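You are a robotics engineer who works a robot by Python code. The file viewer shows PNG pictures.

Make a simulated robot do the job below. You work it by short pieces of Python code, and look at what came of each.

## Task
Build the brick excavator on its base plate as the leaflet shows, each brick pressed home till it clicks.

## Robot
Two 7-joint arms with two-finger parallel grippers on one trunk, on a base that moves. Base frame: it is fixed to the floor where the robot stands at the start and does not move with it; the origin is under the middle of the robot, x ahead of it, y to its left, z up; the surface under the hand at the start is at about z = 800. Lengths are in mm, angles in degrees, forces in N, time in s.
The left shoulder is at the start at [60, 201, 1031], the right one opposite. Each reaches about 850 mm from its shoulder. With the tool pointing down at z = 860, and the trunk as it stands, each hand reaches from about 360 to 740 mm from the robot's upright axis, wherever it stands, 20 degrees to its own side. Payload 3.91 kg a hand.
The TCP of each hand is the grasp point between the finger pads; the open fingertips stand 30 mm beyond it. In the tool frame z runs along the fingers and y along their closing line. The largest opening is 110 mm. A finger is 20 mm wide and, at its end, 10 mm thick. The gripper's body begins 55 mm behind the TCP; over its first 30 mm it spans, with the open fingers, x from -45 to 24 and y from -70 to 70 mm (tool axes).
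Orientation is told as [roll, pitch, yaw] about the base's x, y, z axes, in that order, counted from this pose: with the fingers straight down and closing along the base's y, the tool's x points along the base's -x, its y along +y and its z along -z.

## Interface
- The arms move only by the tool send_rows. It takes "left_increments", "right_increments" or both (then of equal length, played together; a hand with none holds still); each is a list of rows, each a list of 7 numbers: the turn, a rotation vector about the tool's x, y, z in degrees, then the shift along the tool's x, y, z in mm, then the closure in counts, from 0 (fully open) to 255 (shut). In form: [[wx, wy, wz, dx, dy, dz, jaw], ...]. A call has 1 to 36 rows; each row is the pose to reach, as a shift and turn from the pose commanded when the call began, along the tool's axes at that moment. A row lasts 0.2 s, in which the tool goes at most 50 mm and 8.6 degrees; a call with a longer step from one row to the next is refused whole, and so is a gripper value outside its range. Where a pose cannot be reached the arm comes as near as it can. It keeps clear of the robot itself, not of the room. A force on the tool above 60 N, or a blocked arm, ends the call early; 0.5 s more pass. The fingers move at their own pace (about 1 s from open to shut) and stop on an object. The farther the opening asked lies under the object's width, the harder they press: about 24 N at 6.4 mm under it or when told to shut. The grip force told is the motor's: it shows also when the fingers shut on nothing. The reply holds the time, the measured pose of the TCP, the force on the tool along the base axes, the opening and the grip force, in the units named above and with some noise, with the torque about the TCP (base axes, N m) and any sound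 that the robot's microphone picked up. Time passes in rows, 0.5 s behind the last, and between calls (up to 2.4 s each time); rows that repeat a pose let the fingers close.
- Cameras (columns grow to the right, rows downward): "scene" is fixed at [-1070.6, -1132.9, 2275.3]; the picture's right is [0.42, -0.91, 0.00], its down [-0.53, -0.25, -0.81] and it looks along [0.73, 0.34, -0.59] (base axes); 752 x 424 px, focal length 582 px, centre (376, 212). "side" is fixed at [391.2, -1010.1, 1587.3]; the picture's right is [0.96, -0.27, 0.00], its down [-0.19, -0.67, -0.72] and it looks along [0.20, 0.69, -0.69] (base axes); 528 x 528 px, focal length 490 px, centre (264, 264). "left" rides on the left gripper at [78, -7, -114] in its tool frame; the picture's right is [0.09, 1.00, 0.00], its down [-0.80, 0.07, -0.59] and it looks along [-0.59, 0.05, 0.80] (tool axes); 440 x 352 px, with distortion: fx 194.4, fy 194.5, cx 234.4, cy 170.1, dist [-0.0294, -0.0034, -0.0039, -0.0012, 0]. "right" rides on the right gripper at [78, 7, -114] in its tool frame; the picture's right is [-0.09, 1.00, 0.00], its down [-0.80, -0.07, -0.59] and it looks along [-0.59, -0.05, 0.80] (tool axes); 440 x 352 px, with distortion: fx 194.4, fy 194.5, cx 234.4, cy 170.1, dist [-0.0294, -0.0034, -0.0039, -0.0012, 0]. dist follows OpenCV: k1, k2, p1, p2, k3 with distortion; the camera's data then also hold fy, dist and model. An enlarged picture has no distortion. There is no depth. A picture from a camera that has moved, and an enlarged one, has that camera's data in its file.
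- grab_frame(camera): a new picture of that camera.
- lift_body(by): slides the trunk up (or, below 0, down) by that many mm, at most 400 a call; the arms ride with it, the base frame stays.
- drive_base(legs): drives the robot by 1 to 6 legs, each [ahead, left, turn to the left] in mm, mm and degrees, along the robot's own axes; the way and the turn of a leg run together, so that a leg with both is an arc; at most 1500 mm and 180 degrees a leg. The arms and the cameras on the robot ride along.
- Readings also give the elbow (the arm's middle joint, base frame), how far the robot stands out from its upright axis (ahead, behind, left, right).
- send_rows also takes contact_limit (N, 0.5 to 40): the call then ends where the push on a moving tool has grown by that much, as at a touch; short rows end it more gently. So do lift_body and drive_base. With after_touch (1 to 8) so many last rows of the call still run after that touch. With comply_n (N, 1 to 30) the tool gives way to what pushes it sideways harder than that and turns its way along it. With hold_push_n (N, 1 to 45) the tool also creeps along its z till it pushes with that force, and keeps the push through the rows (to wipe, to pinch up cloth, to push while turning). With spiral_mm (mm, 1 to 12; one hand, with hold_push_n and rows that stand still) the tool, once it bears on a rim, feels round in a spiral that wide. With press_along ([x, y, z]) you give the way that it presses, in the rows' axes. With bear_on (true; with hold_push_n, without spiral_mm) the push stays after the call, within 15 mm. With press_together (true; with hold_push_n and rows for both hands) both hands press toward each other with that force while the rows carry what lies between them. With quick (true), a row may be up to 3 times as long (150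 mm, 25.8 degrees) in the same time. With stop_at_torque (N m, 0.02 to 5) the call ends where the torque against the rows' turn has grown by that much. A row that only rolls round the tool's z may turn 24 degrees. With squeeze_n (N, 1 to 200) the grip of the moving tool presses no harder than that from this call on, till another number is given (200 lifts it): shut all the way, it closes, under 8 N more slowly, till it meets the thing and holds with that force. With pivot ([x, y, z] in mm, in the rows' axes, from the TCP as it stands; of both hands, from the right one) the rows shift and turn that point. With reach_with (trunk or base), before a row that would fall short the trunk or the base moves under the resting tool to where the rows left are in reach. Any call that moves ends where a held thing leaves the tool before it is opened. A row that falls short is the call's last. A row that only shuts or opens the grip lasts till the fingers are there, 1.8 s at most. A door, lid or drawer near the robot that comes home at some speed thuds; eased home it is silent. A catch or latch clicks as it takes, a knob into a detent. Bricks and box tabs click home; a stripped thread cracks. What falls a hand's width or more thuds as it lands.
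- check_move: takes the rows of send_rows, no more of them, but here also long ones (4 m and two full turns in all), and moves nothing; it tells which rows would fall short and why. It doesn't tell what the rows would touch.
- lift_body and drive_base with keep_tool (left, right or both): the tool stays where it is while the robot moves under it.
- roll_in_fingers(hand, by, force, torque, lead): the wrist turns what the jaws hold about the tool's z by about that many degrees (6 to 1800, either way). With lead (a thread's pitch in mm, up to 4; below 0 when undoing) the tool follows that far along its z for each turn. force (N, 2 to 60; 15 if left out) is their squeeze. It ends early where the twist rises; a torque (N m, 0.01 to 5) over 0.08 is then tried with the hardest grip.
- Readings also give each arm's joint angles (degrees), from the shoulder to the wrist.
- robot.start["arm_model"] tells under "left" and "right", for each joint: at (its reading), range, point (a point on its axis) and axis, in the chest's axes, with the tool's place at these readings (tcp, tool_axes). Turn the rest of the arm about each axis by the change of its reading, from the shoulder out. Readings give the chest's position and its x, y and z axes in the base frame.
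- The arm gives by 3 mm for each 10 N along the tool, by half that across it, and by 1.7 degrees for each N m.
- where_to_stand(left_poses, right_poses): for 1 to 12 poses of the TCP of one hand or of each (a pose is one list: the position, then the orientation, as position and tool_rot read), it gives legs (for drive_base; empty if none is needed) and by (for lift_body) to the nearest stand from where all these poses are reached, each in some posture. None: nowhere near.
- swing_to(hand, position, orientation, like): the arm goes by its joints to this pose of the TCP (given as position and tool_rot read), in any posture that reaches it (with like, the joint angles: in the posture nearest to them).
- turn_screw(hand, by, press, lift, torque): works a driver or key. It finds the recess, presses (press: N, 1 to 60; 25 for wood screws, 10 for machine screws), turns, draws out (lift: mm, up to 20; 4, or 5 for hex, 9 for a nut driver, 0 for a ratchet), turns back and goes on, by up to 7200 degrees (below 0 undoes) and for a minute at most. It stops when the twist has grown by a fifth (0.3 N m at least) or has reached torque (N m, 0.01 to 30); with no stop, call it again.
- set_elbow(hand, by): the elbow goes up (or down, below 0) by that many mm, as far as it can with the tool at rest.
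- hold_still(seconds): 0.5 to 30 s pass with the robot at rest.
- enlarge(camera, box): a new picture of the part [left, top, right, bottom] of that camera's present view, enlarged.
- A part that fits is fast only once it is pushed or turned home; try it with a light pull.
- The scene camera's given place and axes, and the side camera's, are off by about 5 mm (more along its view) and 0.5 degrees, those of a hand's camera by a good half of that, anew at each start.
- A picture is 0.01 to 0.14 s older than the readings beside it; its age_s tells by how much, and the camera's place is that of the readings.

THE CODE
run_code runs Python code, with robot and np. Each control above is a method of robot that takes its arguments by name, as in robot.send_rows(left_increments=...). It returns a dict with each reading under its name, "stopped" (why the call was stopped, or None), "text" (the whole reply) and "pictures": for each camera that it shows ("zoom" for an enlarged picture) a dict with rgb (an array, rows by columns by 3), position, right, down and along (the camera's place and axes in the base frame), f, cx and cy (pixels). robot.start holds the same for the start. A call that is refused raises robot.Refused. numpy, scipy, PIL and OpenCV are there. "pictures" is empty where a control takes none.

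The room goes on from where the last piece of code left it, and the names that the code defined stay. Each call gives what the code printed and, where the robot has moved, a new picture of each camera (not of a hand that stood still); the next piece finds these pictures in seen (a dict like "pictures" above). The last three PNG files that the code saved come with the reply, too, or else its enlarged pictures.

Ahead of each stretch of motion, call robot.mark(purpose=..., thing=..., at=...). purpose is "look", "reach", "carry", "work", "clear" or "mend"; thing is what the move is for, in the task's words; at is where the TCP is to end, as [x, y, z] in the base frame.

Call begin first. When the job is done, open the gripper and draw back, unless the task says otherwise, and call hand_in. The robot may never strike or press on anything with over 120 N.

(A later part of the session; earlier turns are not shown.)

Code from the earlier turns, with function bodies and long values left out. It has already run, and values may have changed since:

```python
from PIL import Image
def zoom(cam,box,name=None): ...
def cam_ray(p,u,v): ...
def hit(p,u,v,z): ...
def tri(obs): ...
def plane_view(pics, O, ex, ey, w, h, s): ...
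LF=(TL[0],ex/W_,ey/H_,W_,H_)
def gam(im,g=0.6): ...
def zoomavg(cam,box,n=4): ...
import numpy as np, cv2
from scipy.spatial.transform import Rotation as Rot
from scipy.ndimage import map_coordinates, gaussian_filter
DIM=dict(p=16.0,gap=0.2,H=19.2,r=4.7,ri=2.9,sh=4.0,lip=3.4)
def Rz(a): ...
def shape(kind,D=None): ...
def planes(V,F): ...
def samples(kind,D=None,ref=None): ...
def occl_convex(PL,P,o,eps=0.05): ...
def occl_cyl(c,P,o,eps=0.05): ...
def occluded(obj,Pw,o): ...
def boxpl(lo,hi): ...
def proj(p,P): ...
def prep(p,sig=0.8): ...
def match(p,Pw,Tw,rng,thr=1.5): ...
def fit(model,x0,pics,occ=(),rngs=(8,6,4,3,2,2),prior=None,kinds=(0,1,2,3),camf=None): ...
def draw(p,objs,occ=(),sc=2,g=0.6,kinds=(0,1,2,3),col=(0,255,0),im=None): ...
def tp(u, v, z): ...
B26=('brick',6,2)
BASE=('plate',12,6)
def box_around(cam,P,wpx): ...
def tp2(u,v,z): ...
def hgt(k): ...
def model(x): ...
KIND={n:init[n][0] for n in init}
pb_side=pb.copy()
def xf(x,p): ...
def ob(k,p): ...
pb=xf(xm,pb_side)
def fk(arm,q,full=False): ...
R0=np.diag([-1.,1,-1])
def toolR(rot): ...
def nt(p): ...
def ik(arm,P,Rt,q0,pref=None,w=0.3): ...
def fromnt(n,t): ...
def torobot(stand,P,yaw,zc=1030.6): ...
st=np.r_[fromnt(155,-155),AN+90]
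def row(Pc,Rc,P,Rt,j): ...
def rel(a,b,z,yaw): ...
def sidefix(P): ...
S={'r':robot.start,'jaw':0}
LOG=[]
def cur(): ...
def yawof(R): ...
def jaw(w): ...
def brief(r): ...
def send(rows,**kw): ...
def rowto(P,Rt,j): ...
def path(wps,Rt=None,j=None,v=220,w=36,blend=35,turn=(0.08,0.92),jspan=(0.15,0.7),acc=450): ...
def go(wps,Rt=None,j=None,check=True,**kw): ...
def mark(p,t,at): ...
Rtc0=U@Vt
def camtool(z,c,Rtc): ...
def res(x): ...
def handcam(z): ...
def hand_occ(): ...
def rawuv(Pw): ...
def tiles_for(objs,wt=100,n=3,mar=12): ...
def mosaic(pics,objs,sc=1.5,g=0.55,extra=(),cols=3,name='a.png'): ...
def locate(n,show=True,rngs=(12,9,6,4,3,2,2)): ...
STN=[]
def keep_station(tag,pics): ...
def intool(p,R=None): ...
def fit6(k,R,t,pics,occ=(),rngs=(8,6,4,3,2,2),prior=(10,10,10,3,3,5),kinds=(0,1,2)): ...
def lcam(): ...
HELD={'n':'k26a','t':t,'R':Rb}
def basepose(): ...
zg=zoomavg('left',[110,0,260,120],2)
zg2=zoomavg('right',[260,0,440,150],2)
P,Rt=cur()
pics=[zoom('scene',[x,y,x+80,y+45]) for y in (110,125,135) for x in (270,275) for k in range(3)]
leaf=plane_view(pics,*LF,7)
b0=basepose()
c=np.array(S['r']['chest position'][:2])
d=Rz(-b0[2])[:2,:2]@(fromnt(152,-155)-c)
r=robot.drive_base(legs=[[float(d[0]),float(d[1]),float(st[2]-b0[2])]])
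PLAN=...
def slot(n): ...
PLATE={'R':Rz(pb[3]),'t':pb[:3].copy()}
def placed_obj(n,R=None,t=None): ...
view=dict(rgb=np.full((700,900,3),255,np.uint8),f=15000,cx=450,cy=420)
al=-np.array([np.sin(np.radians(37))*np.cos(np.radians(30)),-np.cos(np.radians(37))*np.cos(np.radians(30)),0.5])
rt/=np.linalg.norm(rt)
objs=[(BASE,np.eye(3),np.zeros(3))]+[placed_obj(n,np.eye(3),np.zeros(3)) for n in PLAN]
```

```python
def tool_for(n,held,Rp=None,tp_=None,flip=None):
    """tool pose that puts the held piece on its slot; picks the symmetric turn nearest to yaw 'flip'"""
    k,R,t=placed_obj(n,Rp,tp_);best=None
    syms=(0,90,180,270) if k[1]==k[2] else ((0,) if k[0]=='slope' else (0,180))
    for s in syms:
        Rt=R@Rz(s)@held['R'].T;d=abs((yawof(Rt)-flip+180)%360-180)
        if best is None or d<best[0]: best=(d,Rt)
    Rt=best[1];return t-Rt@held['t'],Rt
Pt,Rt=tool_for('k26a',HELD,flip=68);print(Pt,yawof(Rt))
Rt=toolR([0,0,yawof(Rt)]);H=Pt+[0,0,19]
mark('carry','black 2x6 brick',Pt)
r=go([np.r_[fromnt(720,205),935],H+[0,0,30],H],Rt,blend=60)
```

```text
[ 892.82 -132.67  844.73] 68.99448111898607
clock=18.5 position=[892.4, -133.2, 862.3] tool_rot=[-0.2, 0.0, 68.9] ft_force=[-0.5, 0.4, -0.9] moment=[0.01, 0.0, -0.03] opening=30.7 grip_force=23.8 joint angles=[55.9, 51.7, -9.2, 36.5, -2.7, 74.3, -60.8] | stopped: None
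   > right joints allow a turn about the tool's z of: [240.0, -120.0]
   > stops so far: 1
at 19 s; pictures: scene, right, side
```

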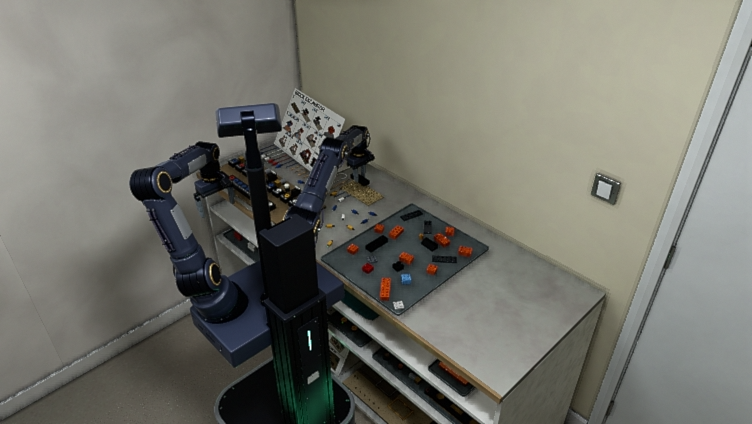

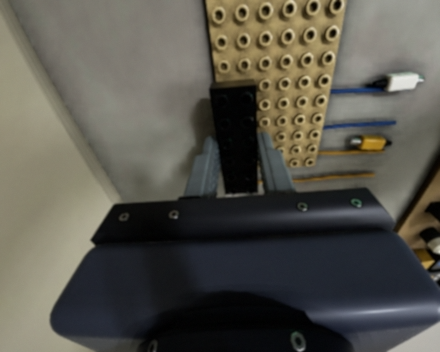

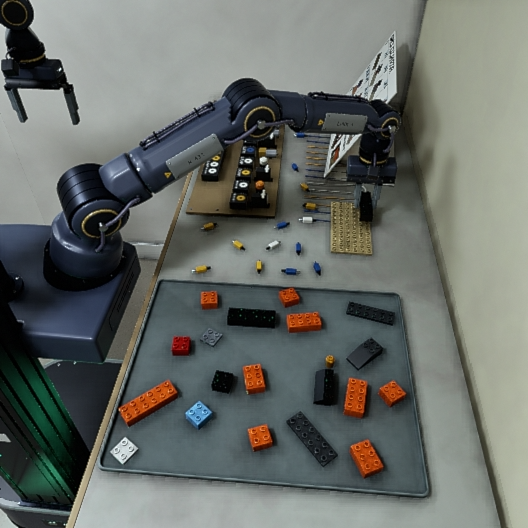

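```python
pl=r'''
BUILT=[]
def held_obj():
    P,Rt=cur();return (KIND[HELD['n']],Rt@HELD['R'],P+Rt@HELD['t'])
def model_objs(R=None,t=None):
    R=PLATE['R'] if R is None else R;t=PLATE['t'] if t is None else t
    return [(BASE,R,t)]+[placed_obj(n,R,t) for n in BUILT]
def coarse(objs,pics,occ,span=7,step=1.0,zs=(0,)):
    Ps=[];Ts=[]
    for o in objs:
        P,T,K=samples(o[0]);m=np.isin(K,(0,1,2));Ps.append(P[m]@o[1].T+o[2]);Ts.append(T[m]@o[1].T)
    P=np.vstack(Ps);T=np.vstack(Ts);items=[]
    for p in pics:
        uv=proj(p,P);H,W=p['rgb'].shape[:2];idx=np.where((uv[:,0]>0)&(uv[:,0]<W)&(uv[:,1]>0)&(uv[:,1]<H))[0]
        for o in list(objs)+list(occ)+p.get('occ',[]):
            if len(idx): idx=idx[~occluded(o,P[idx],p['position'])]
        if len(idx)==0: continue
        g=gaussian_filter(prep(p),(1.2,1.2,0));gy,gx=np.gradient(g,axis=(0,1))
        tv=proj(p,P[idx]+0.1*T[idx])-uv[idx];tv/=np.linalg.norm(tv,axis=1,keepdims=True)+1e-9
        items.append((p,P[idx],tv,gx,gy))
    out=[]
    for dz in zs:
      for dx in np.arange(-span,span+.01,step):
        for dy in np.arange(-span,span+.01,step):
            sc=0
            for p,Q,tv,gx,gy in items:
                uv=proj(p,Q+[dx,dy,dz]).astype(int);H,W=gx.shape[:2];m=(uv[:,0]>=0)&(uv[:,0]<W)&(uv[:,1]>=0)&(uv[:,1]<H);u,v=uv[m].T
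                sc+=np.sqrt(np.linalg.norm(gy[v,u]*tv[m,:1]-gx[v,u]*tv[m,1:],axis=1)).sum()
            out.append((sc,dx,dy,dz))
    return np.array(max(out)[1:])
def rv(R): return Rot.from_matrix(R).as_rotvec(degrees=True)
def see_held(pics=None,rngs=(6,4,3,2,2),prior=(3,3,3,1,2,1)):
    o=held_obj();pics=pics or tiles_for([o],wt=80,mar=6);kinds=(0,1,2) if o[0][0]!='round' else (0,1,2,4)
    o2,inf=fit6(o[0],o[1],o[2],pics,rngs=rngs,prior=prior,kinds=kinds);t,Rb=intool(o2[2],o2[1]);Rn=HELD.get('Rn',np.diag([1.,-1,-1]))
    print('held',t,'shift',t-HELD['t'],'tilt',rv(Rb@Rn.T),'n',inf['n'],'med',round(inf['med'],2));HELD.update(t=t,R=Rb);return pics
def see_model(span=4,zs=(0,),wt=110,held=True):
    occ=[held_obj()] if held else [];pics=tiles_for(model_objs(),wt=wt,n=2,mar=8)
    d=coarse(model_objs(),pics,occ,span=span,zs=zs) if span else np.zeros(3)
    R,t=PLATE['R'],PLATE['t']+d;P,_=cur();c=np.r_[P[:2],t[2]]
    def md(x):
        dR=Rot.from_rotvec(x[3:],degrees=True).as_matrix();return model_objs(dR@R,c+dR@(t-c)+x[:3])
    x,inf=fit(md,np.zeros(6),pics,occ=occ,rngs=(5,4,3,2,2),prior=(5,5,5,2,2,2),kinds=(0,1,2));o=md(x)[0]
    P,Rt=cur();g=Rt.T@(pics[0]['given']['position']-P)
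    print('plate',o[2],'shift',o[2]-PLATE['t'],'rpy',Rot.from_matrix(o[1]).as_euler('xyz',degrees=True),'n',inf['n'],'med',round(inf['med'],2),'givencam',g)
    PLATE.update(R=o[1],t=o[2]);STN.append(dict(P=P,Rt=Rt,given=pics[0]['given'],R=o[1],t=o[2],tag=len(BUILT)));return pics
'''
open('pl.py','w').write(pl);exec(pl)
HELD['Rn']=np.round(HELD['R']);print(HELD['Rn'])
import time;t0=time.time()
hp=see_held();pics=see_model(span=8,zs=(-3,0,3));print(time.time()-t0)
mosaic(pics,model_objs(),extra=[held_obj()],sc=1.4)
Pt,Rt=tool_for('k26a',HELD,flip=68);P,Rc=cur();print(Rc.T@(Pt-P),rv(Rc.T@Rt))
```

```text
[[ 1.  0.  0.]
 [ 0. -1.  0.]
 [ 0. -0. -1.]]
held [ 0.63 -0.08 38.89] shift [-0.65  0.39  0.77] tilt [ 0.08 -0.84  0.43] n 658 med 0.34
plate [ 843.71 -165.42  798.55] shift [-1.06  1.38 -1.67] rpy [   0.18   -0.14 -112.07] n 2917 med 0.21 givencam [  77.73    6.05 -113.72]
21.523666381835938
[-1.18  1.24 18.49] [-0.11  0.98  0.54]
at 19 s; pictures: a.png
```

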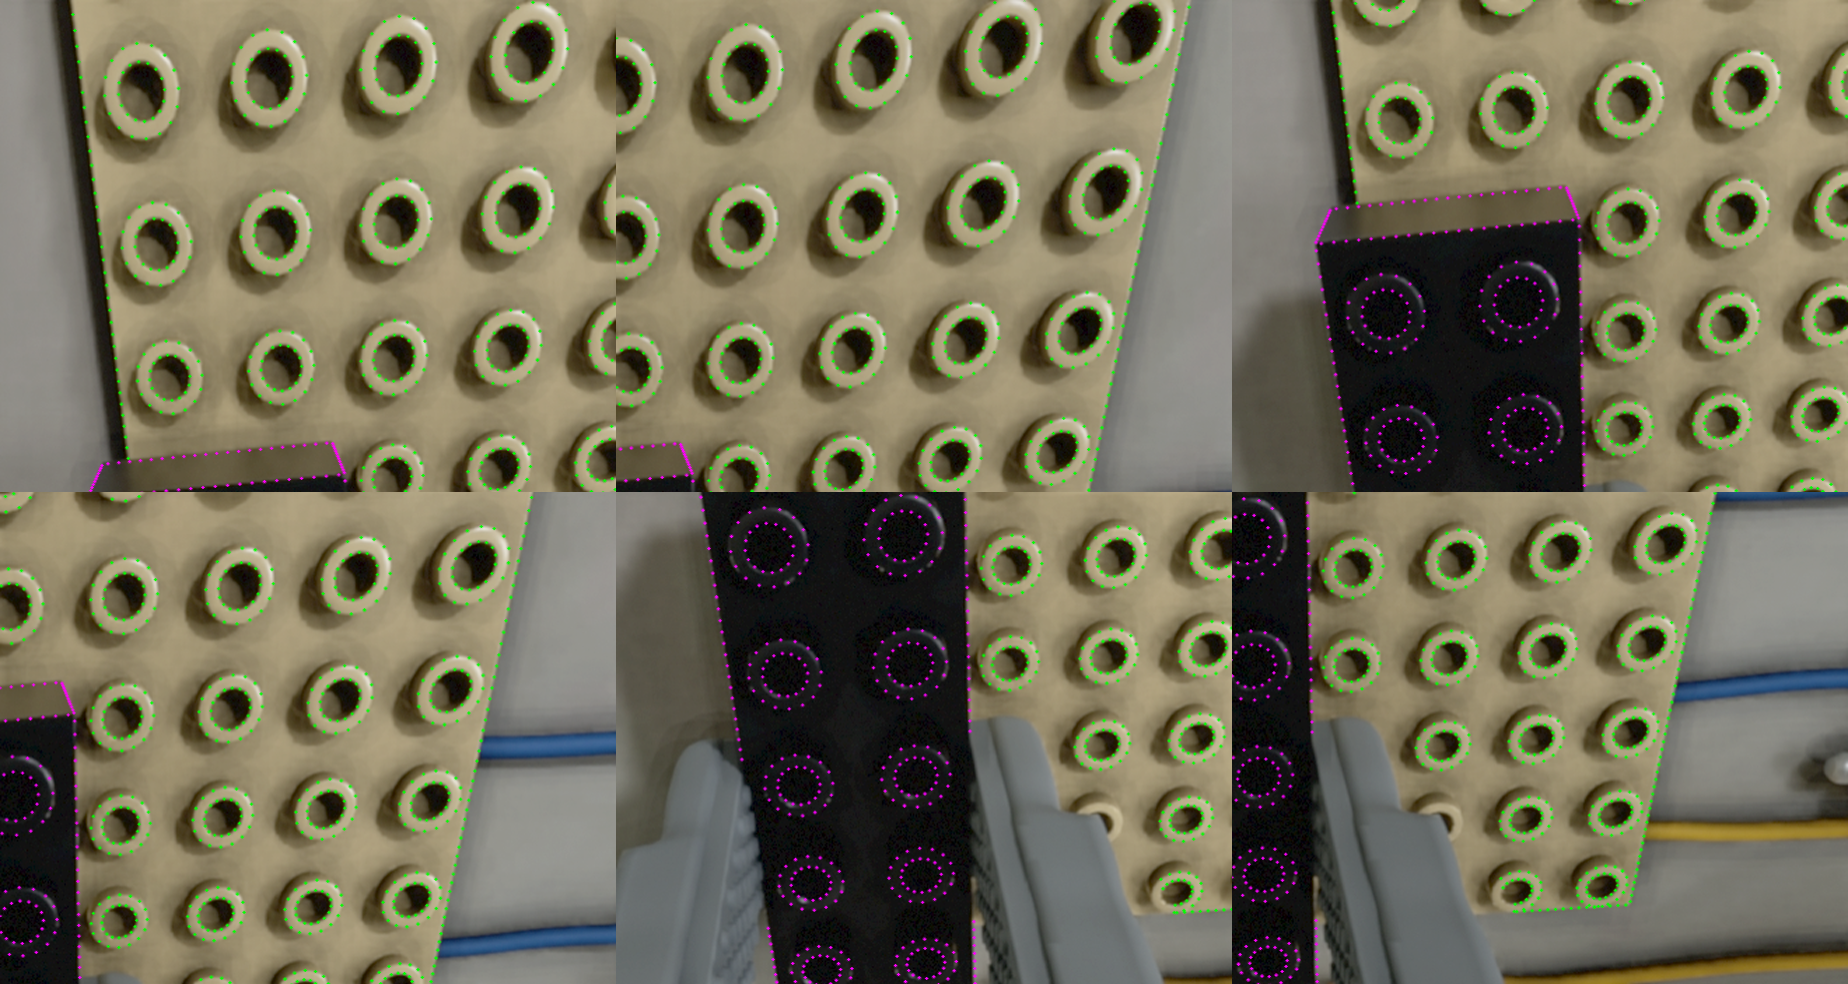

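```python
P,Rt=cur();o=held_obj();hp=tiles_for([o],wt=80,mar=6,n=8)
for kinds in ((0,1,2),(0,3),(1,2),(0,1,2,3)):
  for pr in (0.05,2):
    o2,inf=fit6(B26,Rt@Rz(0.45)@HELD['Rn'],o[2],hp,rngs=(4,3,2,2),prior=(3,3,3,pr/4,pr/4,1),kinds=kinds);t,Rb=intool(o2[2],o2[1]);print(kinds,pr,t,rv(Rb@HELD['Rn'].T),inf['n'],round(inf['med'],2))
mosaic(hp,[o2],g=0.4,sc=1.4)
```

```text
(0, 1, 2) 0.05 [ 0.63 -0.05 38.88] [ 0.   -0.85  0.42] 665 0.36
(0, 1, 2) 2 [ 0.64 -0.06 38.87] [ 0.05 -0.84  0.42] 663 0.36
(0, 3) 0.05 [ 0.89 -0.17 40.06] [ 0.   -0.    0.53] 178 0.22
(0, 3) 2 [ 0.85 -0.16 40.01] [-0.03 -0.14  0.53] 178 0.16
(1, 2) 0.05 [ 1.42 -0.02 38.07] [ 0.   -0.    0.51] 520 0.27
(1, 2) 2 [ 1.29 -0.06 38.2 ] [ 0.09 -0.14  0.51] 520 0.27
(0, 1, 2, 3) 0.05 [ 0.66 -0.04 38.84] [ 0.   -0.82  0.41] 672 0.35
(0, 1, 2, 3) 2 [ 0.64 -0.06 38.86] [ 0.05 -0.84  0.42] 664 0.35
at 19 s; pictures: a.png
```

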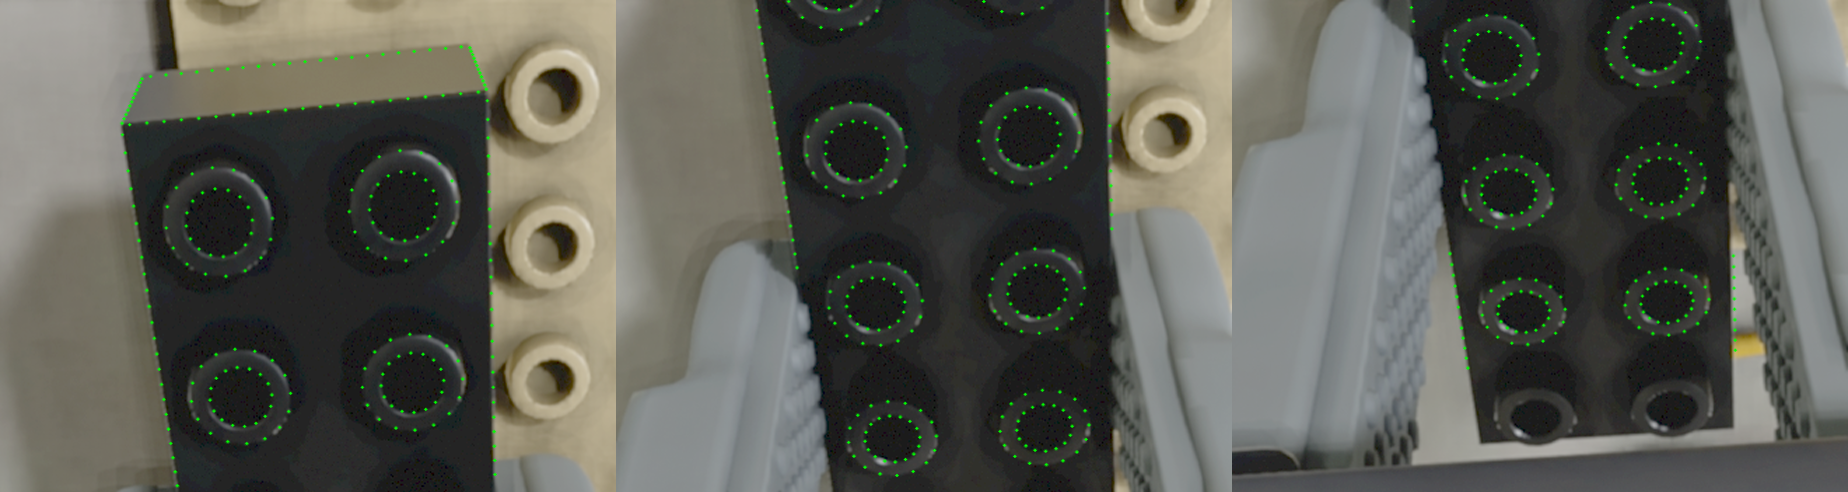

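```python
f2=r'''
_SC={}
NUI=('r','ri','gap','sh');NUP=np.array([0.15,0.15,0.4,0.3])
def samp2(k):
    if k not in _SC:
        P,T,K=samples(k);dP=[]
        for nm in NUI:
            D=dict(DIM);D[nm]+=0.1;dP.append((samples(k,D)[0]-P)/0.1)
        _SC[k]=(P,T,K,np.array(dP))
    return _SC[k]
def fit(model,x0,pics,occ=(),rngs=(8,6,4,3,2,2),prior=None,kinds=(0,1,2,3),nui=True):
    x0=np.array(x0,float);n=len(x0);ks=[o[0] for o in model(x0)]
    x=np.r_[x0,np.zeros(4)];pr=np.r_[prior,NUP*(1 if nui else 1e-3)];xp=x.copy()
    def pts(x,tan=False):
        Ps=[];Ts=[];Ks=[]
        for o in model(x[:n]):
            P,T,K,dP=samp2(o[0])
            if not tan: P=P+np.tensordot(x[n:],dP,1)
            Ps.append(P@o[1].T+o[2])
            if tan: Ts.append(T@o[1].T);Ks.append(K)
        return (np.vstack(Ps),np.vstack(Ts),np.concatenate(Ks)) if tan else np.vstack(Ps)
    VIS=None
    for it,rng in enumerate(rngs):
        P0,T,K=pts(x,True);P=pts(x);M=[]
        if VIS is None or it in (2,4):
            VIS=[]
            for p in pics:
                uv=proj(p,P0);H,W=p['rgb'].shape[:2];idx=np.where(np.isin(K,kinds)&(uv[:,0]>-5)&(uv[:,0]<W+5)&(uv[:,1]>-5)&(uv[:,1]<H+5))[0]
                for o in list(model(x[:n]))+list(occ)+list(p.get('occ',[])):
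                    if len(idx): idx=idx[~occluded(o,P0[idx],np.array(p['position']))]
                VIS.append(idx)
        for p,idx in zip(pics,VIS):
            if len(idx)==0: continue
            q,nv,ok,w=match(p,P[idx],T[idx],rng,thr=1.0);w=w*np.where(np.isin(K[idx],(1,2)),1,0.6);M.append((p,idx[ok],q[ok],nv[ok],w[ok]))
        W_=np.concatenate([m[4] for m in M])
        def res(x):
            P=pts(x);return np.concatenate([((proj(p,P[i])-q)*nv).sum(1) for p,i,q,nv,w in M])
        r=res(x);J=np.stack([(res(x+0.01*e)-r)/0.01 for e in np.eye(len(x))],1);dx=np.zeros(len(x));sc=max(rng/3,0.6)
        for k in range(6):
            w=W_**2/(1+((r+J@dx)/sc)**2)/1.5
            A=J.T@(J*w[:,None])+np.diag(1/pr**2);dx=np.linalg.solve(A,-J.T@(w*r)-(x-xp)/pr**2)
        x=x+dx
    r=res(x);return x[:n],dict(n=len(r),med=float(np.median(np.abs(r))),nui=x[n:],sd=np.sqrt(np.diag(np.linalg.inv(A)))[:n],inl=float(np.mean(np.abs(r)<1)))
'''
open('f2.py','w').write(f2);exec(f2)
for pr in (0.1,2):
    o2,inf=fit6(B26,Rt@Rz(0.45)@HELD['Rn'],o[2],hp,rngs=(4,3,2,2,2),prior=(3,3,3,pr,pr,1),kinds=(0,1,2));t,Rb=intool(o2[2],o2[1]);print(pr,t,rv(Rb@HELD['Rn'].T),inf)
o3,inf=fit6(BASE,PLATE['R'],PLATE['t'],pics,occ=[o2],rngs=(4,3,2,2));print(o3[2],Rot.from_matrix(o3[1]).as_euler('xyz',degrees=True),inf)
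```

```text
0.1 [ 1.42 -0.05 38.29] [ 0.05 -0.04  0.5 ] {'n': 667, 'med': 0.4229382130813674, 'nui': array([-0.01,  0.03,  0.35,  0.23]), 'sd': array([0.06, 0.09, 0.23, 0.09, 0.09, 0.04]), 'inl': 0.856071964017991}
2 [ 1.1  -0.16 38.62] [ 0.32 -0.42  0.5 ] {'n': 669, 'med': 0.3525406476799821, 'nui': array([-0.04,  0.05,  0.23,  0.26]), 'sd': array([0.09, 0.15, 0.26, 0.18, 0.17, 0.04]), 'inl': 0.8863976083707026}
[ 843.72 -165.4   798.43] [   0.21   -0.1  -112.08] {'n': 2912, 'med': 0.16266965985086027, 'nui': array([ 0.02, -0.04, -0.15,  0.07]), 'sd': array([0.01, 0.02, 0.18, 0.07, 0.04, 0.01]), 'inl': 0.9938186813186813}
at 19 s; pictures: none, as the robot has not moved
```

```python
HELD.update(t=np.array([1.3,-0.07,38.25]),R=Rz(0.5)@HELD['Rn']);PLATE.update(R=o3[1],t=o3[2])
Pt,Rt=tool_for('k26a',HELD,flip=68);P,Rc=cur();d=Rc.T@(Pt-P);w=rv(Rc.T@Rt);print(d,w)
mark('work','black 2x6 brick',Pt)
up=Rc.T@PLATE['R'][:,2]
rows=[np.r_[w*f,(d+up*np.linalg.norm(d))*f+up*(h-np.linalg.norm(d)*f)+(-up*0)*0,255] for f,h in ()]
h0=-d@up;lat=d+up*h0
rows=[np.r_[w*f,lat*f-up*(h0-h),255] for f,h in ((0.5,14),(1,10),(1,7),(1,5),(1,3.5),(1,2),(1,0.5),(1,-1),(1,-2))]
r=send(rows,contact_limit=5)
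def gap_now():
    see_held(rngs=(4,3,2,2),prior=(3,3,3,0.2,0.5,1));pics=see_model(span=0)
    k,R,t=placed_obj(HELD['n']);o=held_obj();e=PLATE['R'].T@(o[2]-t);dR=R.T@o[1];a=rv(dR);dR=Rz(-90*np.round(a[2]/90))@dR if abs(a[2])>45 else dR
    print('piece minus slot (plate axes)',e,'turn',rv(dR));return pics
pics=gap_now();mosaic(pics,model_objs(),extra=[held_obj()],sc=1.2)
```

```text
[-1.27  1.3  19.19] [0.01 0.11 0.48]
clock=20.9 position=[892.6, -131.8, 846.0] tool_rot=[-0.2, 0.0, 68.4] ft_force=[0.6, 0.4, 0.5] moment=[0.01, 0.01, 0.04] opening=30.7 grip_force=24.0 joint angles=[55.9, 52.9, -9.3, 37.1, -2.6, 72.6, -60.1] | stopped: stopped in row 9 (right hand): the force on the tool changed by as much as was asked; the commanded pose now lies on the row's line, as far along as the tool got
   > right joints allow a turn about the tool's z of: [240.0, -120.0]
   > stops so far: 1
   > stopped in row 9 (right hand): the force on the tool changed by as much as was asked; the commanded pose now lies on the row's line, as far along as the tool got
held [ 1.26 -0.1  38.59] shift [-0.04 -0.03  0.34] tilt [ 0.16 -0.15  0.49] n 666 med 0.43
plate [ 844.65 -165.56  797.63] shift [ 0.93 -0.16 -0.81] rpy [   0.25   -0.03 -112.12] n 2460 med 0.18 givencam [  77.71    6.8  -113.92]
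piece minus slot (plate axes) [-0.07  0.    3.28] turn [0.11 0.19 0.03]
at 21 s; pictures: scene, right, side, a.png
```

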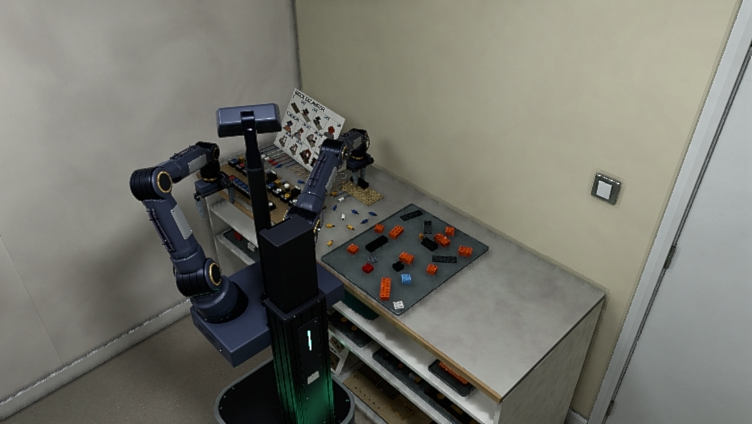

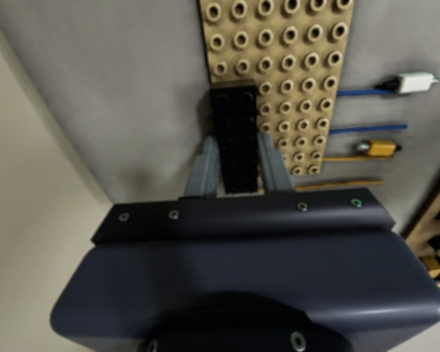

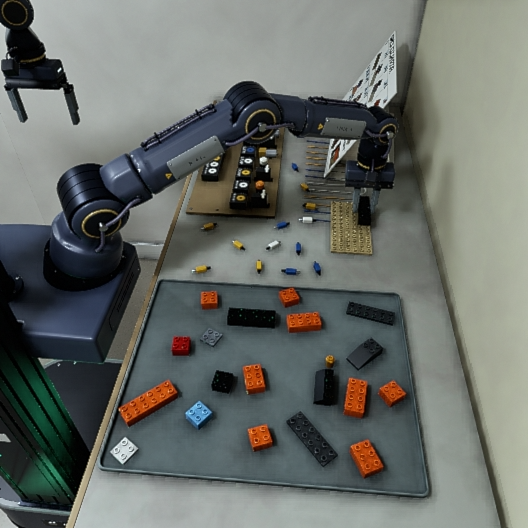

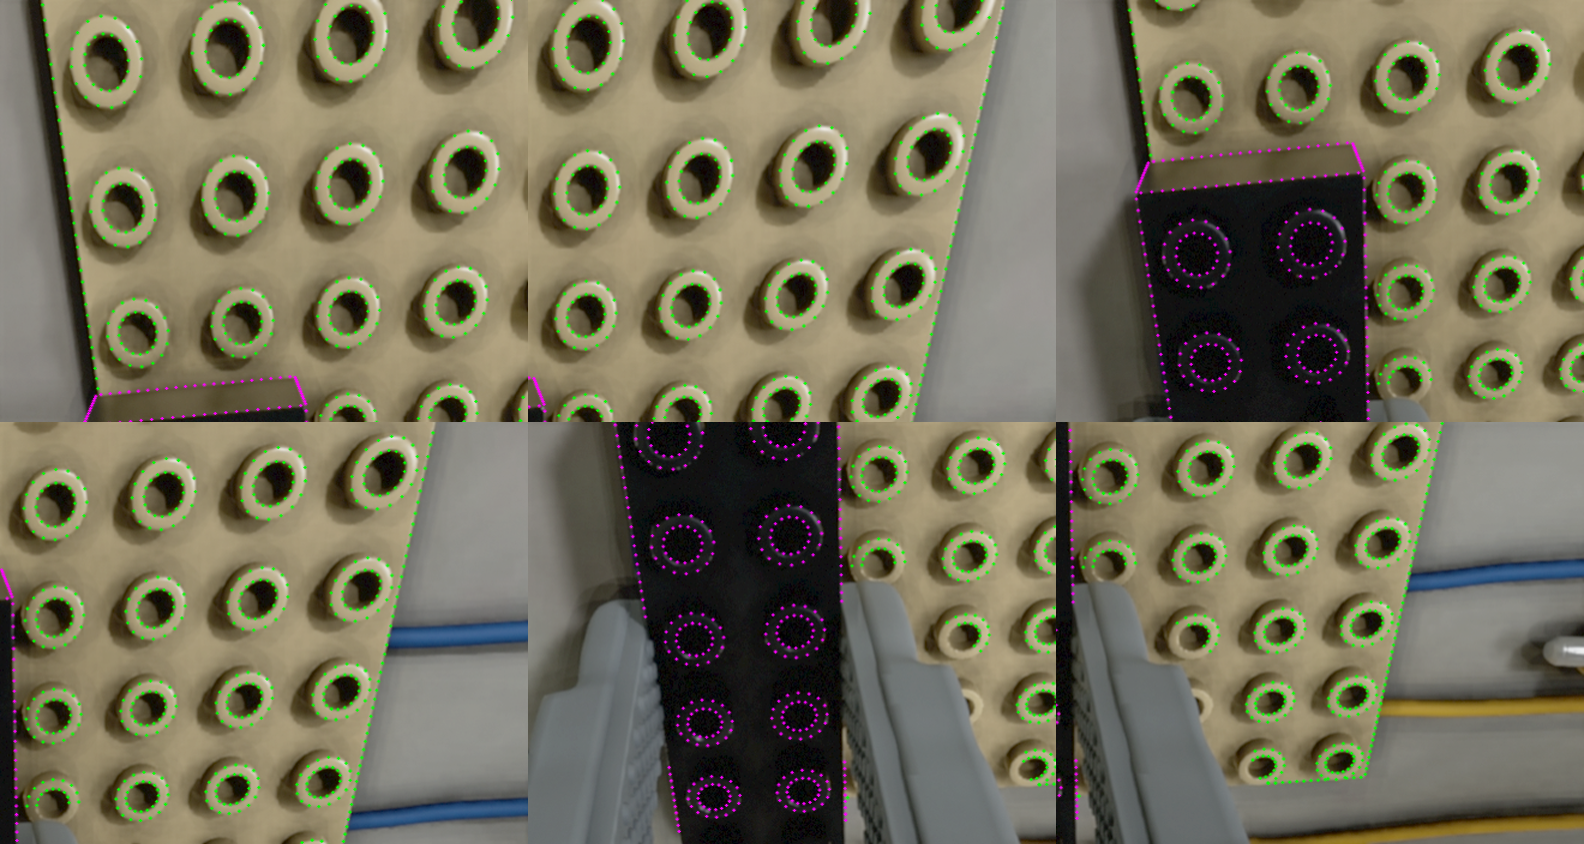

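```python
C_NOM=np.array([77.9,7.0,-113.3])
def refresh():
    z=robot.enlarge(camera='right',box=[200,100,240,132])['pictures']['zoom']
    Rw=np.array([z['right'],z['down'],z['along']]).T;U,_,Vt=np.linalg.svd(Rw);Rt=U@Vt@Rtc0.T
    S['pose']=(z['position']-Rt@C_NOM,Rt);S['pose_for']=S['r']
def cur():
    if S.get('pose_for') is not S['r']: refresh()
    return S['pose'][0].copy(),S['pose'][1].copy()
print(cur()[0],Rot.from_matrix(cur()[1]@R0.T).as_euler('xyz',degrees=True))
r=send([[0,0,0,0,0,0,255]]*6,hold_push_n=28)
pics=gap_now();mosaic(pics[2:5],model_objs(),extra=[held_obj()],sc=1.2)
```

```text
[ 892.52 -131.49  846.65] [-0.18 -0.02 68.65]
clock=22.2 position=[892.7, -131.0, 845.6] tool_rot=[-0.8, -0.2, 68.4] ft_force=[-4.3, -0.8, 28.0] moment=[-0.02, 0.12, 0.0] opening=30.7 grip_force=23.3 joint angles=[56.0, 53.3, -9.2, 37.0, -2.6, 71.9, -60.1] | stopped: None
   > right_mean force: [-1.81, -0.08, 19.05]
   > right joints allow a turn about the tool's z of: [240.0, -120.0]
   > stops so far: 1
held [ 1.18 -0.11 38.57] shift [-0.08 -0.01 -0.02] tilt [ 0.21 -0.04  0.46] n 669 med 0.38
plate [ 844.79 -165.76  798.01] shift [ 0.15 -0.2   0.38] rpy [   0.51    0.24 -112.12] n 1820 med 0.8 givencam [  77.9    7.  -113.3]
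piece minus slot (plate axes) [-1.49  0.57  2.53] turn [0.28 0.05 0.16]
at 22 s; pictures: scene, side, a.png
```

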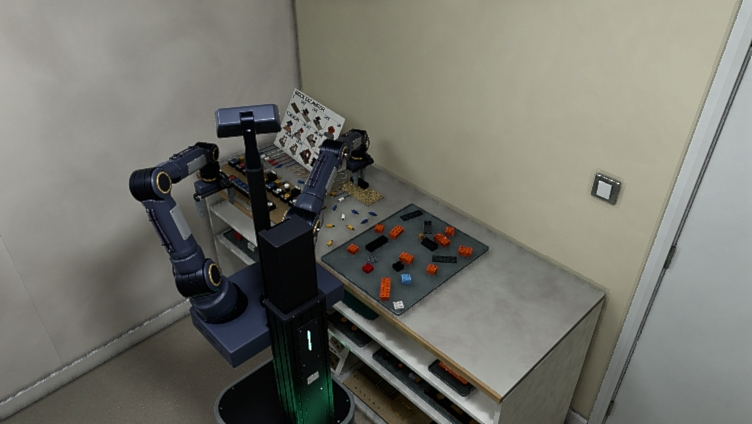

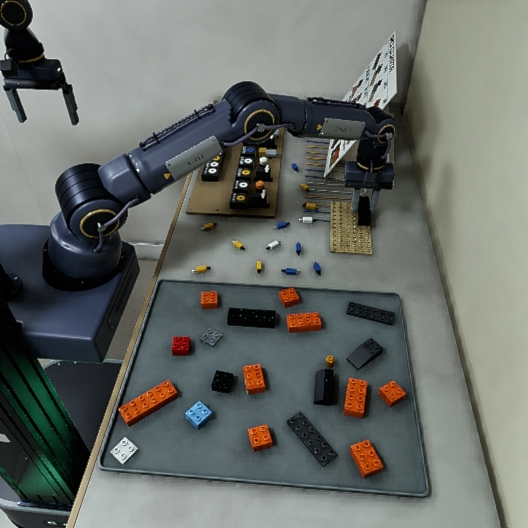

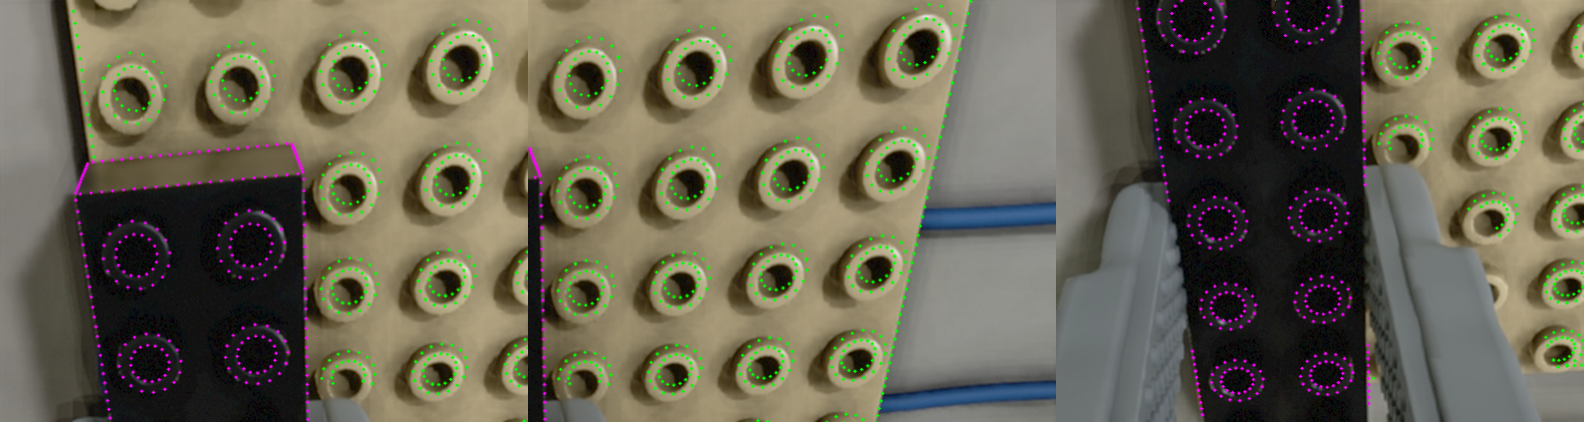

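```python
def gap_now(span=2,show=True):
    see_held(rngs=(4,3,2,2),prior=(3,3,3,0.2,0.5,1));pics=see_model(span=span)
    k,R,t=placed_obj(HELD['n']);o=held_obj();e=PLATE['R'].T@(o[2]-t);dR=R.T@o[1];a=np.degrees(np.arctan2(dR[1,0],dR[0,0]));dR=dR@Rz(-90*np.round(a/90))
    print('piece minus slot (plate axes)',e,'turn',rv(dR));return pics,e
pics,e=gap_now(3);mosaic(pics[2:5],model_objs(),extra=[held_obj()],sc=1.2)
zz=zoomavg('side',[325,185,395,255]);Image.fromarray(draw(zz,[ob(BASE,pb_side)],sc=2.2)).save('b.png')
x,inf=fit(lambda x:[ob(BASE,x)],pb_side,[zz],occ=[(boxpl((-50,10,0),(0,70,100)),Rz(pb_side[3]),pb_side[:3]),(boxpl((-100,10,0),(0,70,100)),Rz(pb_side[3]),pb_side[:3])],rngs=(4,3,2,2),kinds=(1,2),prior=[5,5,.01,2]);print(x-pb_side,inf)
print(LOG[-1][2])
```

```text
held [ 1.25 -0.13 38.52] shift [ 0.08 -0.02 -0.05] tilt [0.24 0.09 0.49] n 668 med 0.37
plate [ 845.74 -164.92  798.63] shift [0.95 0.84 0.62] rpy [   0.13   -0.05 -111.99] n 2442 med 0.18 givencam [  77.9    7.  -113.3]
piece minus slot (plate axes) [-0.16  0.08  2.43] turn [0.7  0.21 0.01]
[-0.34  0.75 -0.   -0.02] {'n': 1844, 'med': 0.23124946051199807, 'nui': array([-0.09, -0.13,  0.  , -0.13]), 'sd': array([0.11, 0.21, 0.01, 0.02]), 'inl': 0.9723427331887202}
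clock: 22.2
left_position: [201.1, 85.2, 1081.7]
left_tool_rot: [0.0, 0.0, 68.4]
left_ft_force: [0.4, 0.2, 0.1]
left_mean force: [-0.02, 0.08, -0.11]
left_moment: [-0.01, -0.01, 0.03]
left_opening: 110.0
left_grip_force: 0.0
left_joint angles: [-42.3, 19.9, 9.8, 99.8, -15.9, 77.2, 57.8]
left_elbow: [-98.4, 26.2, 1353.1]
right_position: [892.7, -131.0, 845.6]
right_tool_rot: [-0.8, -0.2, 68.4]
right_ft_force: [-4.3, -0.8, 28.0]
right_mean force: [-1.81, -0.08, 19.05]
right_moment: [-0.02, 0.12, 0.0]
right_opening: 30.7
right_grip_force: 23.3
right_joint angles: [56.0, 53.3, -9.2, 37.0, -2.6, 71.9, -60.1]
right_elbow: [596.9, -175.5, 1143.6]
right joints allow a turn about the tool's z of: [240.0, -120.0]
trunk travel left (down, up): [-475.0, 115.0]
robot x, y, heading: [72.9, -191.8, 68.4]
stands out: [412.0, 287.0, 306.0, 797.0]
chest position: [67.8, -193.8, 1030.5]
chest axes: [[0.3689, 0.9295, -0.0002], [-0.9295, 0.3689, -0.0009], [-0.0007, 0.0005, 1.0]]
stops so far: 1
at 22 s; pictures: a.png, b.png
```

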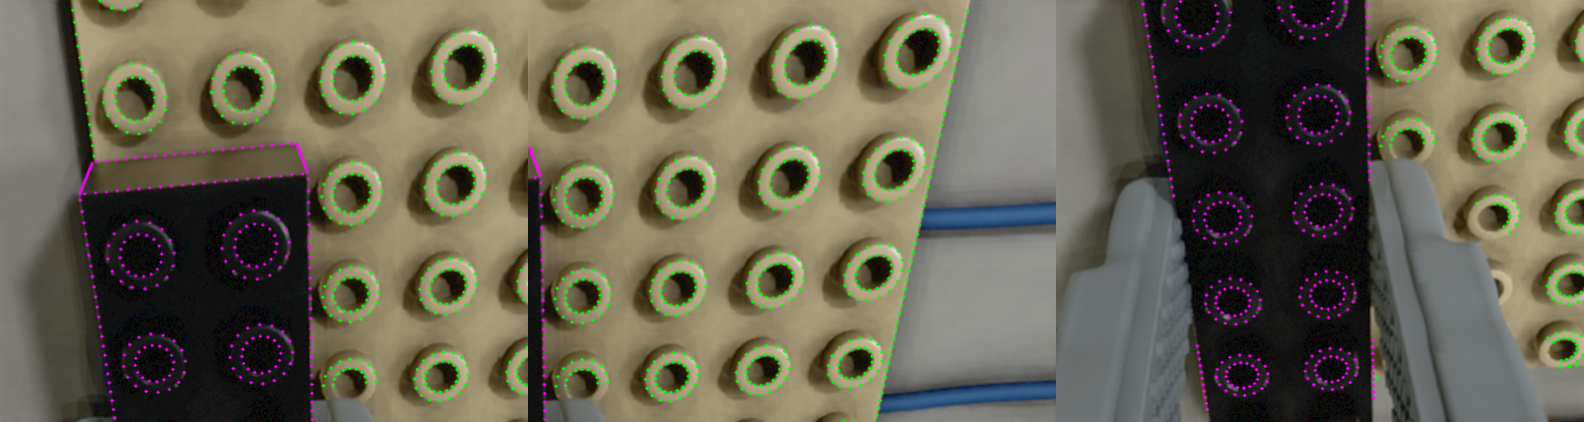

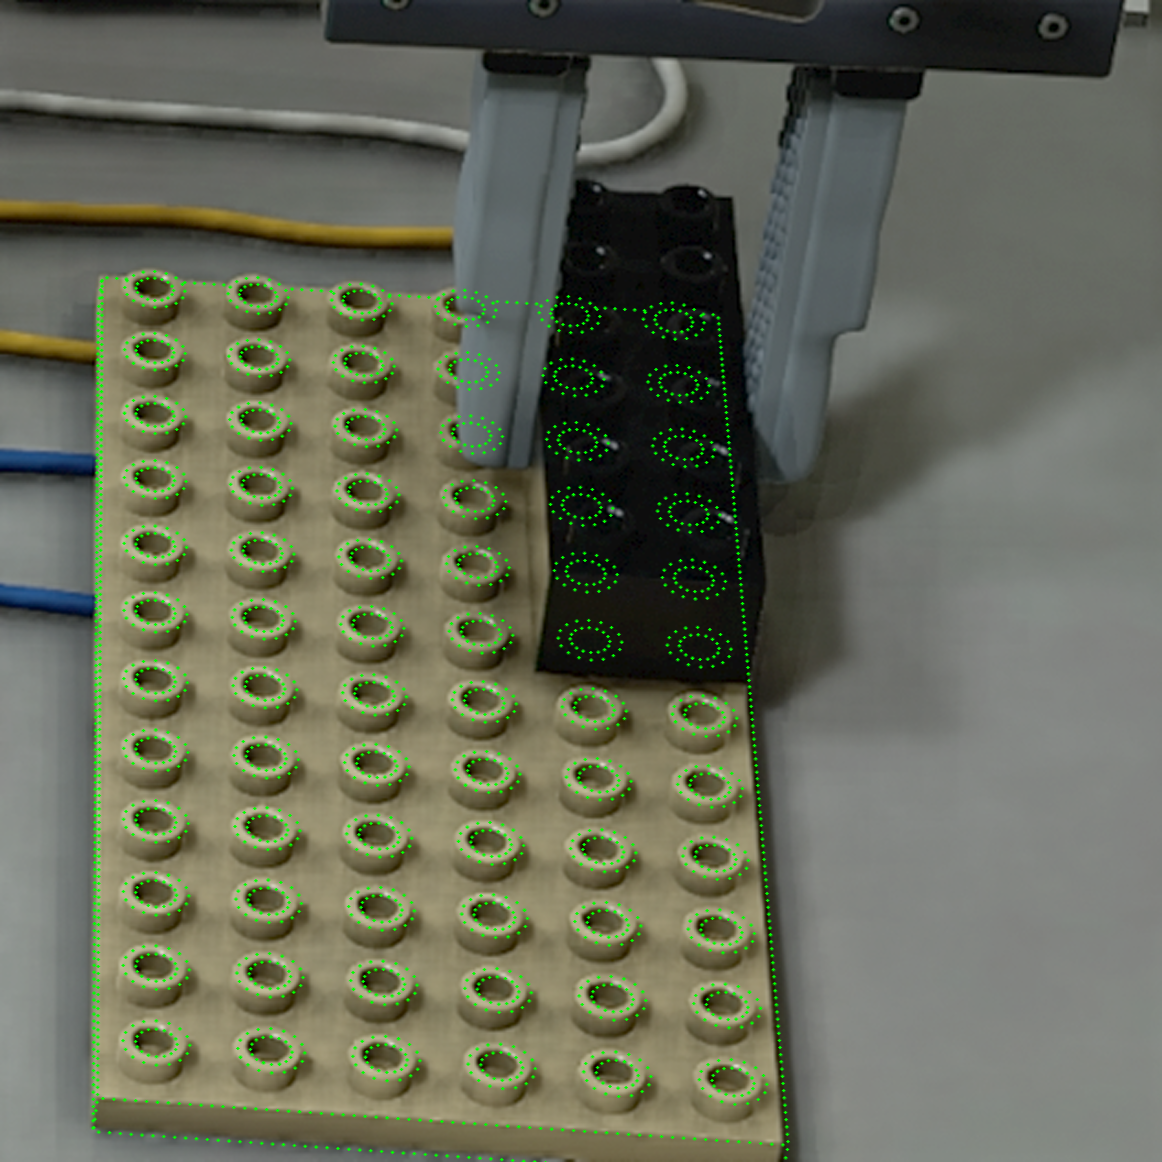

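```python
r=send([[0,0,0,0,0,0,255]]*5,hold_push_n=42)
pics,e=gap_now(2);mosaic(pics[2:5],model_objs(),extra=[held_obj()],sc=1.2)
```

```text
clock=23.4 position=[892.1, -130.7, 841.7] tool_rot=[-0.8, -0.5, 68.5] ft_force=[-5.4, -0.1, 42.6] moment=[-0.05, 0.34, 0.0] opening=30.7 grip_force=23.8 joint angles=[56.2, 54.0, -9.1, 36.5, -2.5, 71.6, -60.2] | stopped: None
   > right_mean force: [-4.47, -0.53, 34.77]
   > right joints allow a turn about the tool's z of: [240.0, -120.0]
   > heard: click
   > stops so far: 1
held [ 1.58 -0.22 36.97] shift [ 0.33 -0.1  -1.55] tilt [0.21 0.64 0.52] n 577 med 0.36
plate [ 844.9  -166.58  798.68] shift [-0.84 -1.66  0.05] rpy [   0.1     0.01 -111.84] n 2313 med 0.17 givencam [  77.9    7.  -113.3]
piece minus slot (plate axes) [ 0.03  0.22 -0.55] turn [ 0.74 -0.14 -0.03]
at 23 s; pictures: scene, right, side, a.png
```

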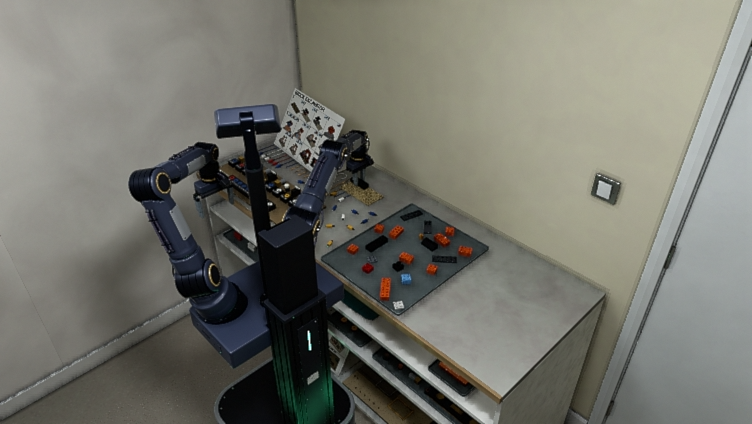

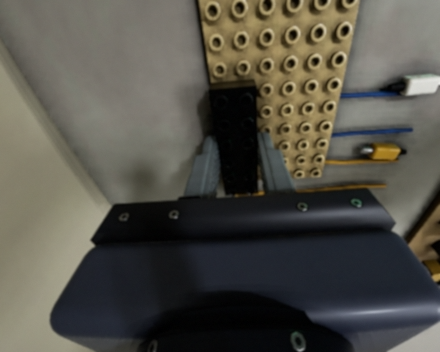

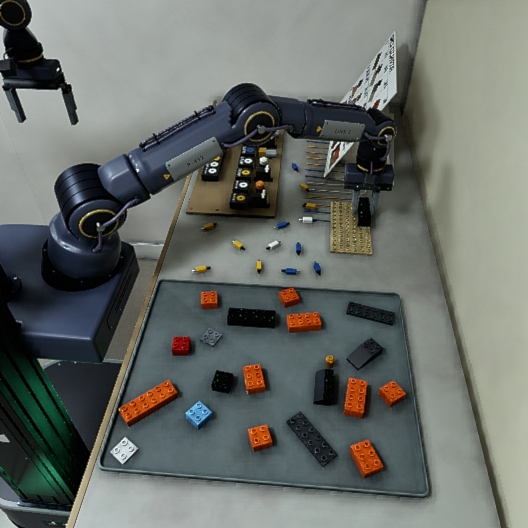

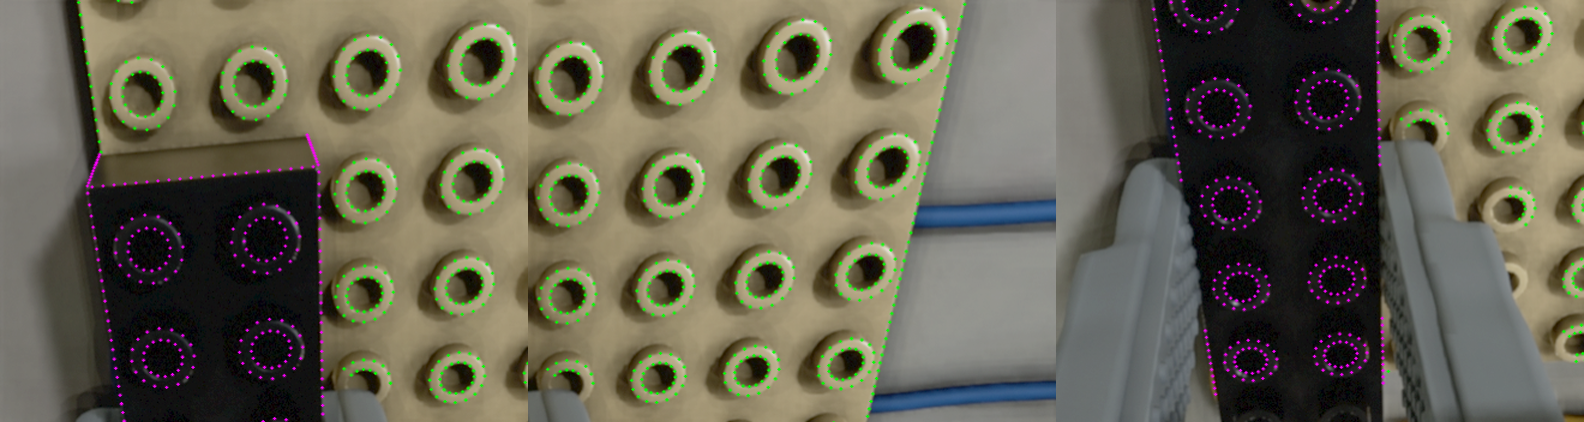

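```python
r=robot.hold_still(seconds=0.5);S['r']=r;brief(r);print(cur()[0],Rot.from_matrix(cur()[1]@R0.T).as_euler('xyz',degrees=True))
```

```text
clock=23.9 position=[892.2, -130.7, 841.7] tool_rot=[-0.8, -0.5, 68.5] ft_force=[-4.5, -0.9, 40.4] moment=[-0.01, 0.33, 0.02] opening=30.7 grip_force=24.1 joint angles=[56.2, 54.1, -9.1, 36.4, -2.5, 71.6, -60.2] | stopped: None
   > right_mean force: [-4.68, -0.81, 41.63]
   > stops so far: 1
[ 892.5  -132.6   841.49] [-0.62 -0.51 68.65]
at 24 s; pictures: scene, side, 494_zoom.png
```

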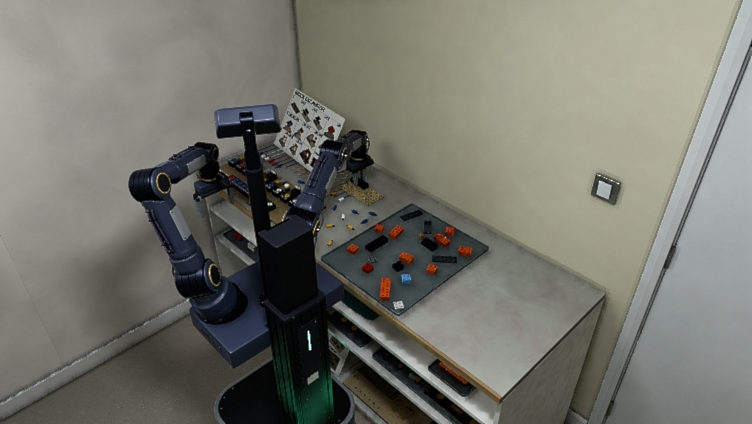

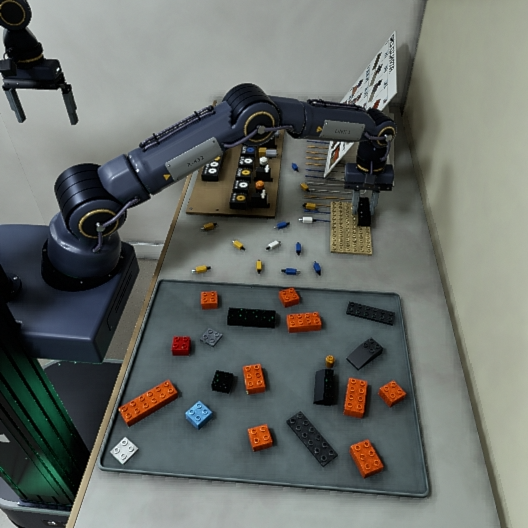

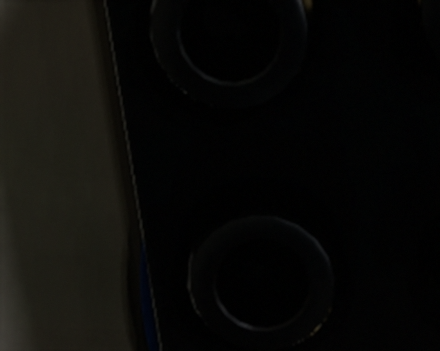

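```python
def cur():
    if S.get('pose_for') is not S['r']: refresh()
    r=S['r'];P=(S['pose'][0]+np.array(r['right_position']))/2;Ra=S['pose'][1];Rb=toolR(r['right_tool_rot'])
    return P,Ra@Rot.from_rotvec(0.5*Rot.from_matrix(Ra.T@Rb).as_rotvec()).as_matrix()
def refresh():
    z=robot.grab_frame(camera='right')['pictures']['right']
    Rw=np.array([z['right'],z['down'],z['along']]).T;U,_,Vt=np.linalg.svd(Rw);Rt=U@Vt@Rtc0.T
    S['pose']=(z['position']-Rt@C_NOM,Rt);S['pose_for']=S['r']
mark('clear','black 2x6 brick',cur()[0]+[0,0,40])
r=send([[0,0,0,0,0,-6,255],[0,0,0,0,0,-11,255]])
print(cur()[0])
```

```text
clock=24.6 position=[892.3, -130.7, 841.7] tool_rot=[-0.7, -0.5, 68.5] ft_force=[-3.8, -0.8, 23.4] moment=[0.06, 0.05, -0.02] opening=30.7 grip_force=23.9 joint angles=[56.1, 53.5, -9.1, 37.2, -2.5, 71.4, -60.2] | stopped: None
   > right joints allow a turn about the tool's z of: [240.0, -120.0]
   > stops so far: 1
[ 892.46 -131.67  841.58]
at 25 s; pictures: scene, side
```

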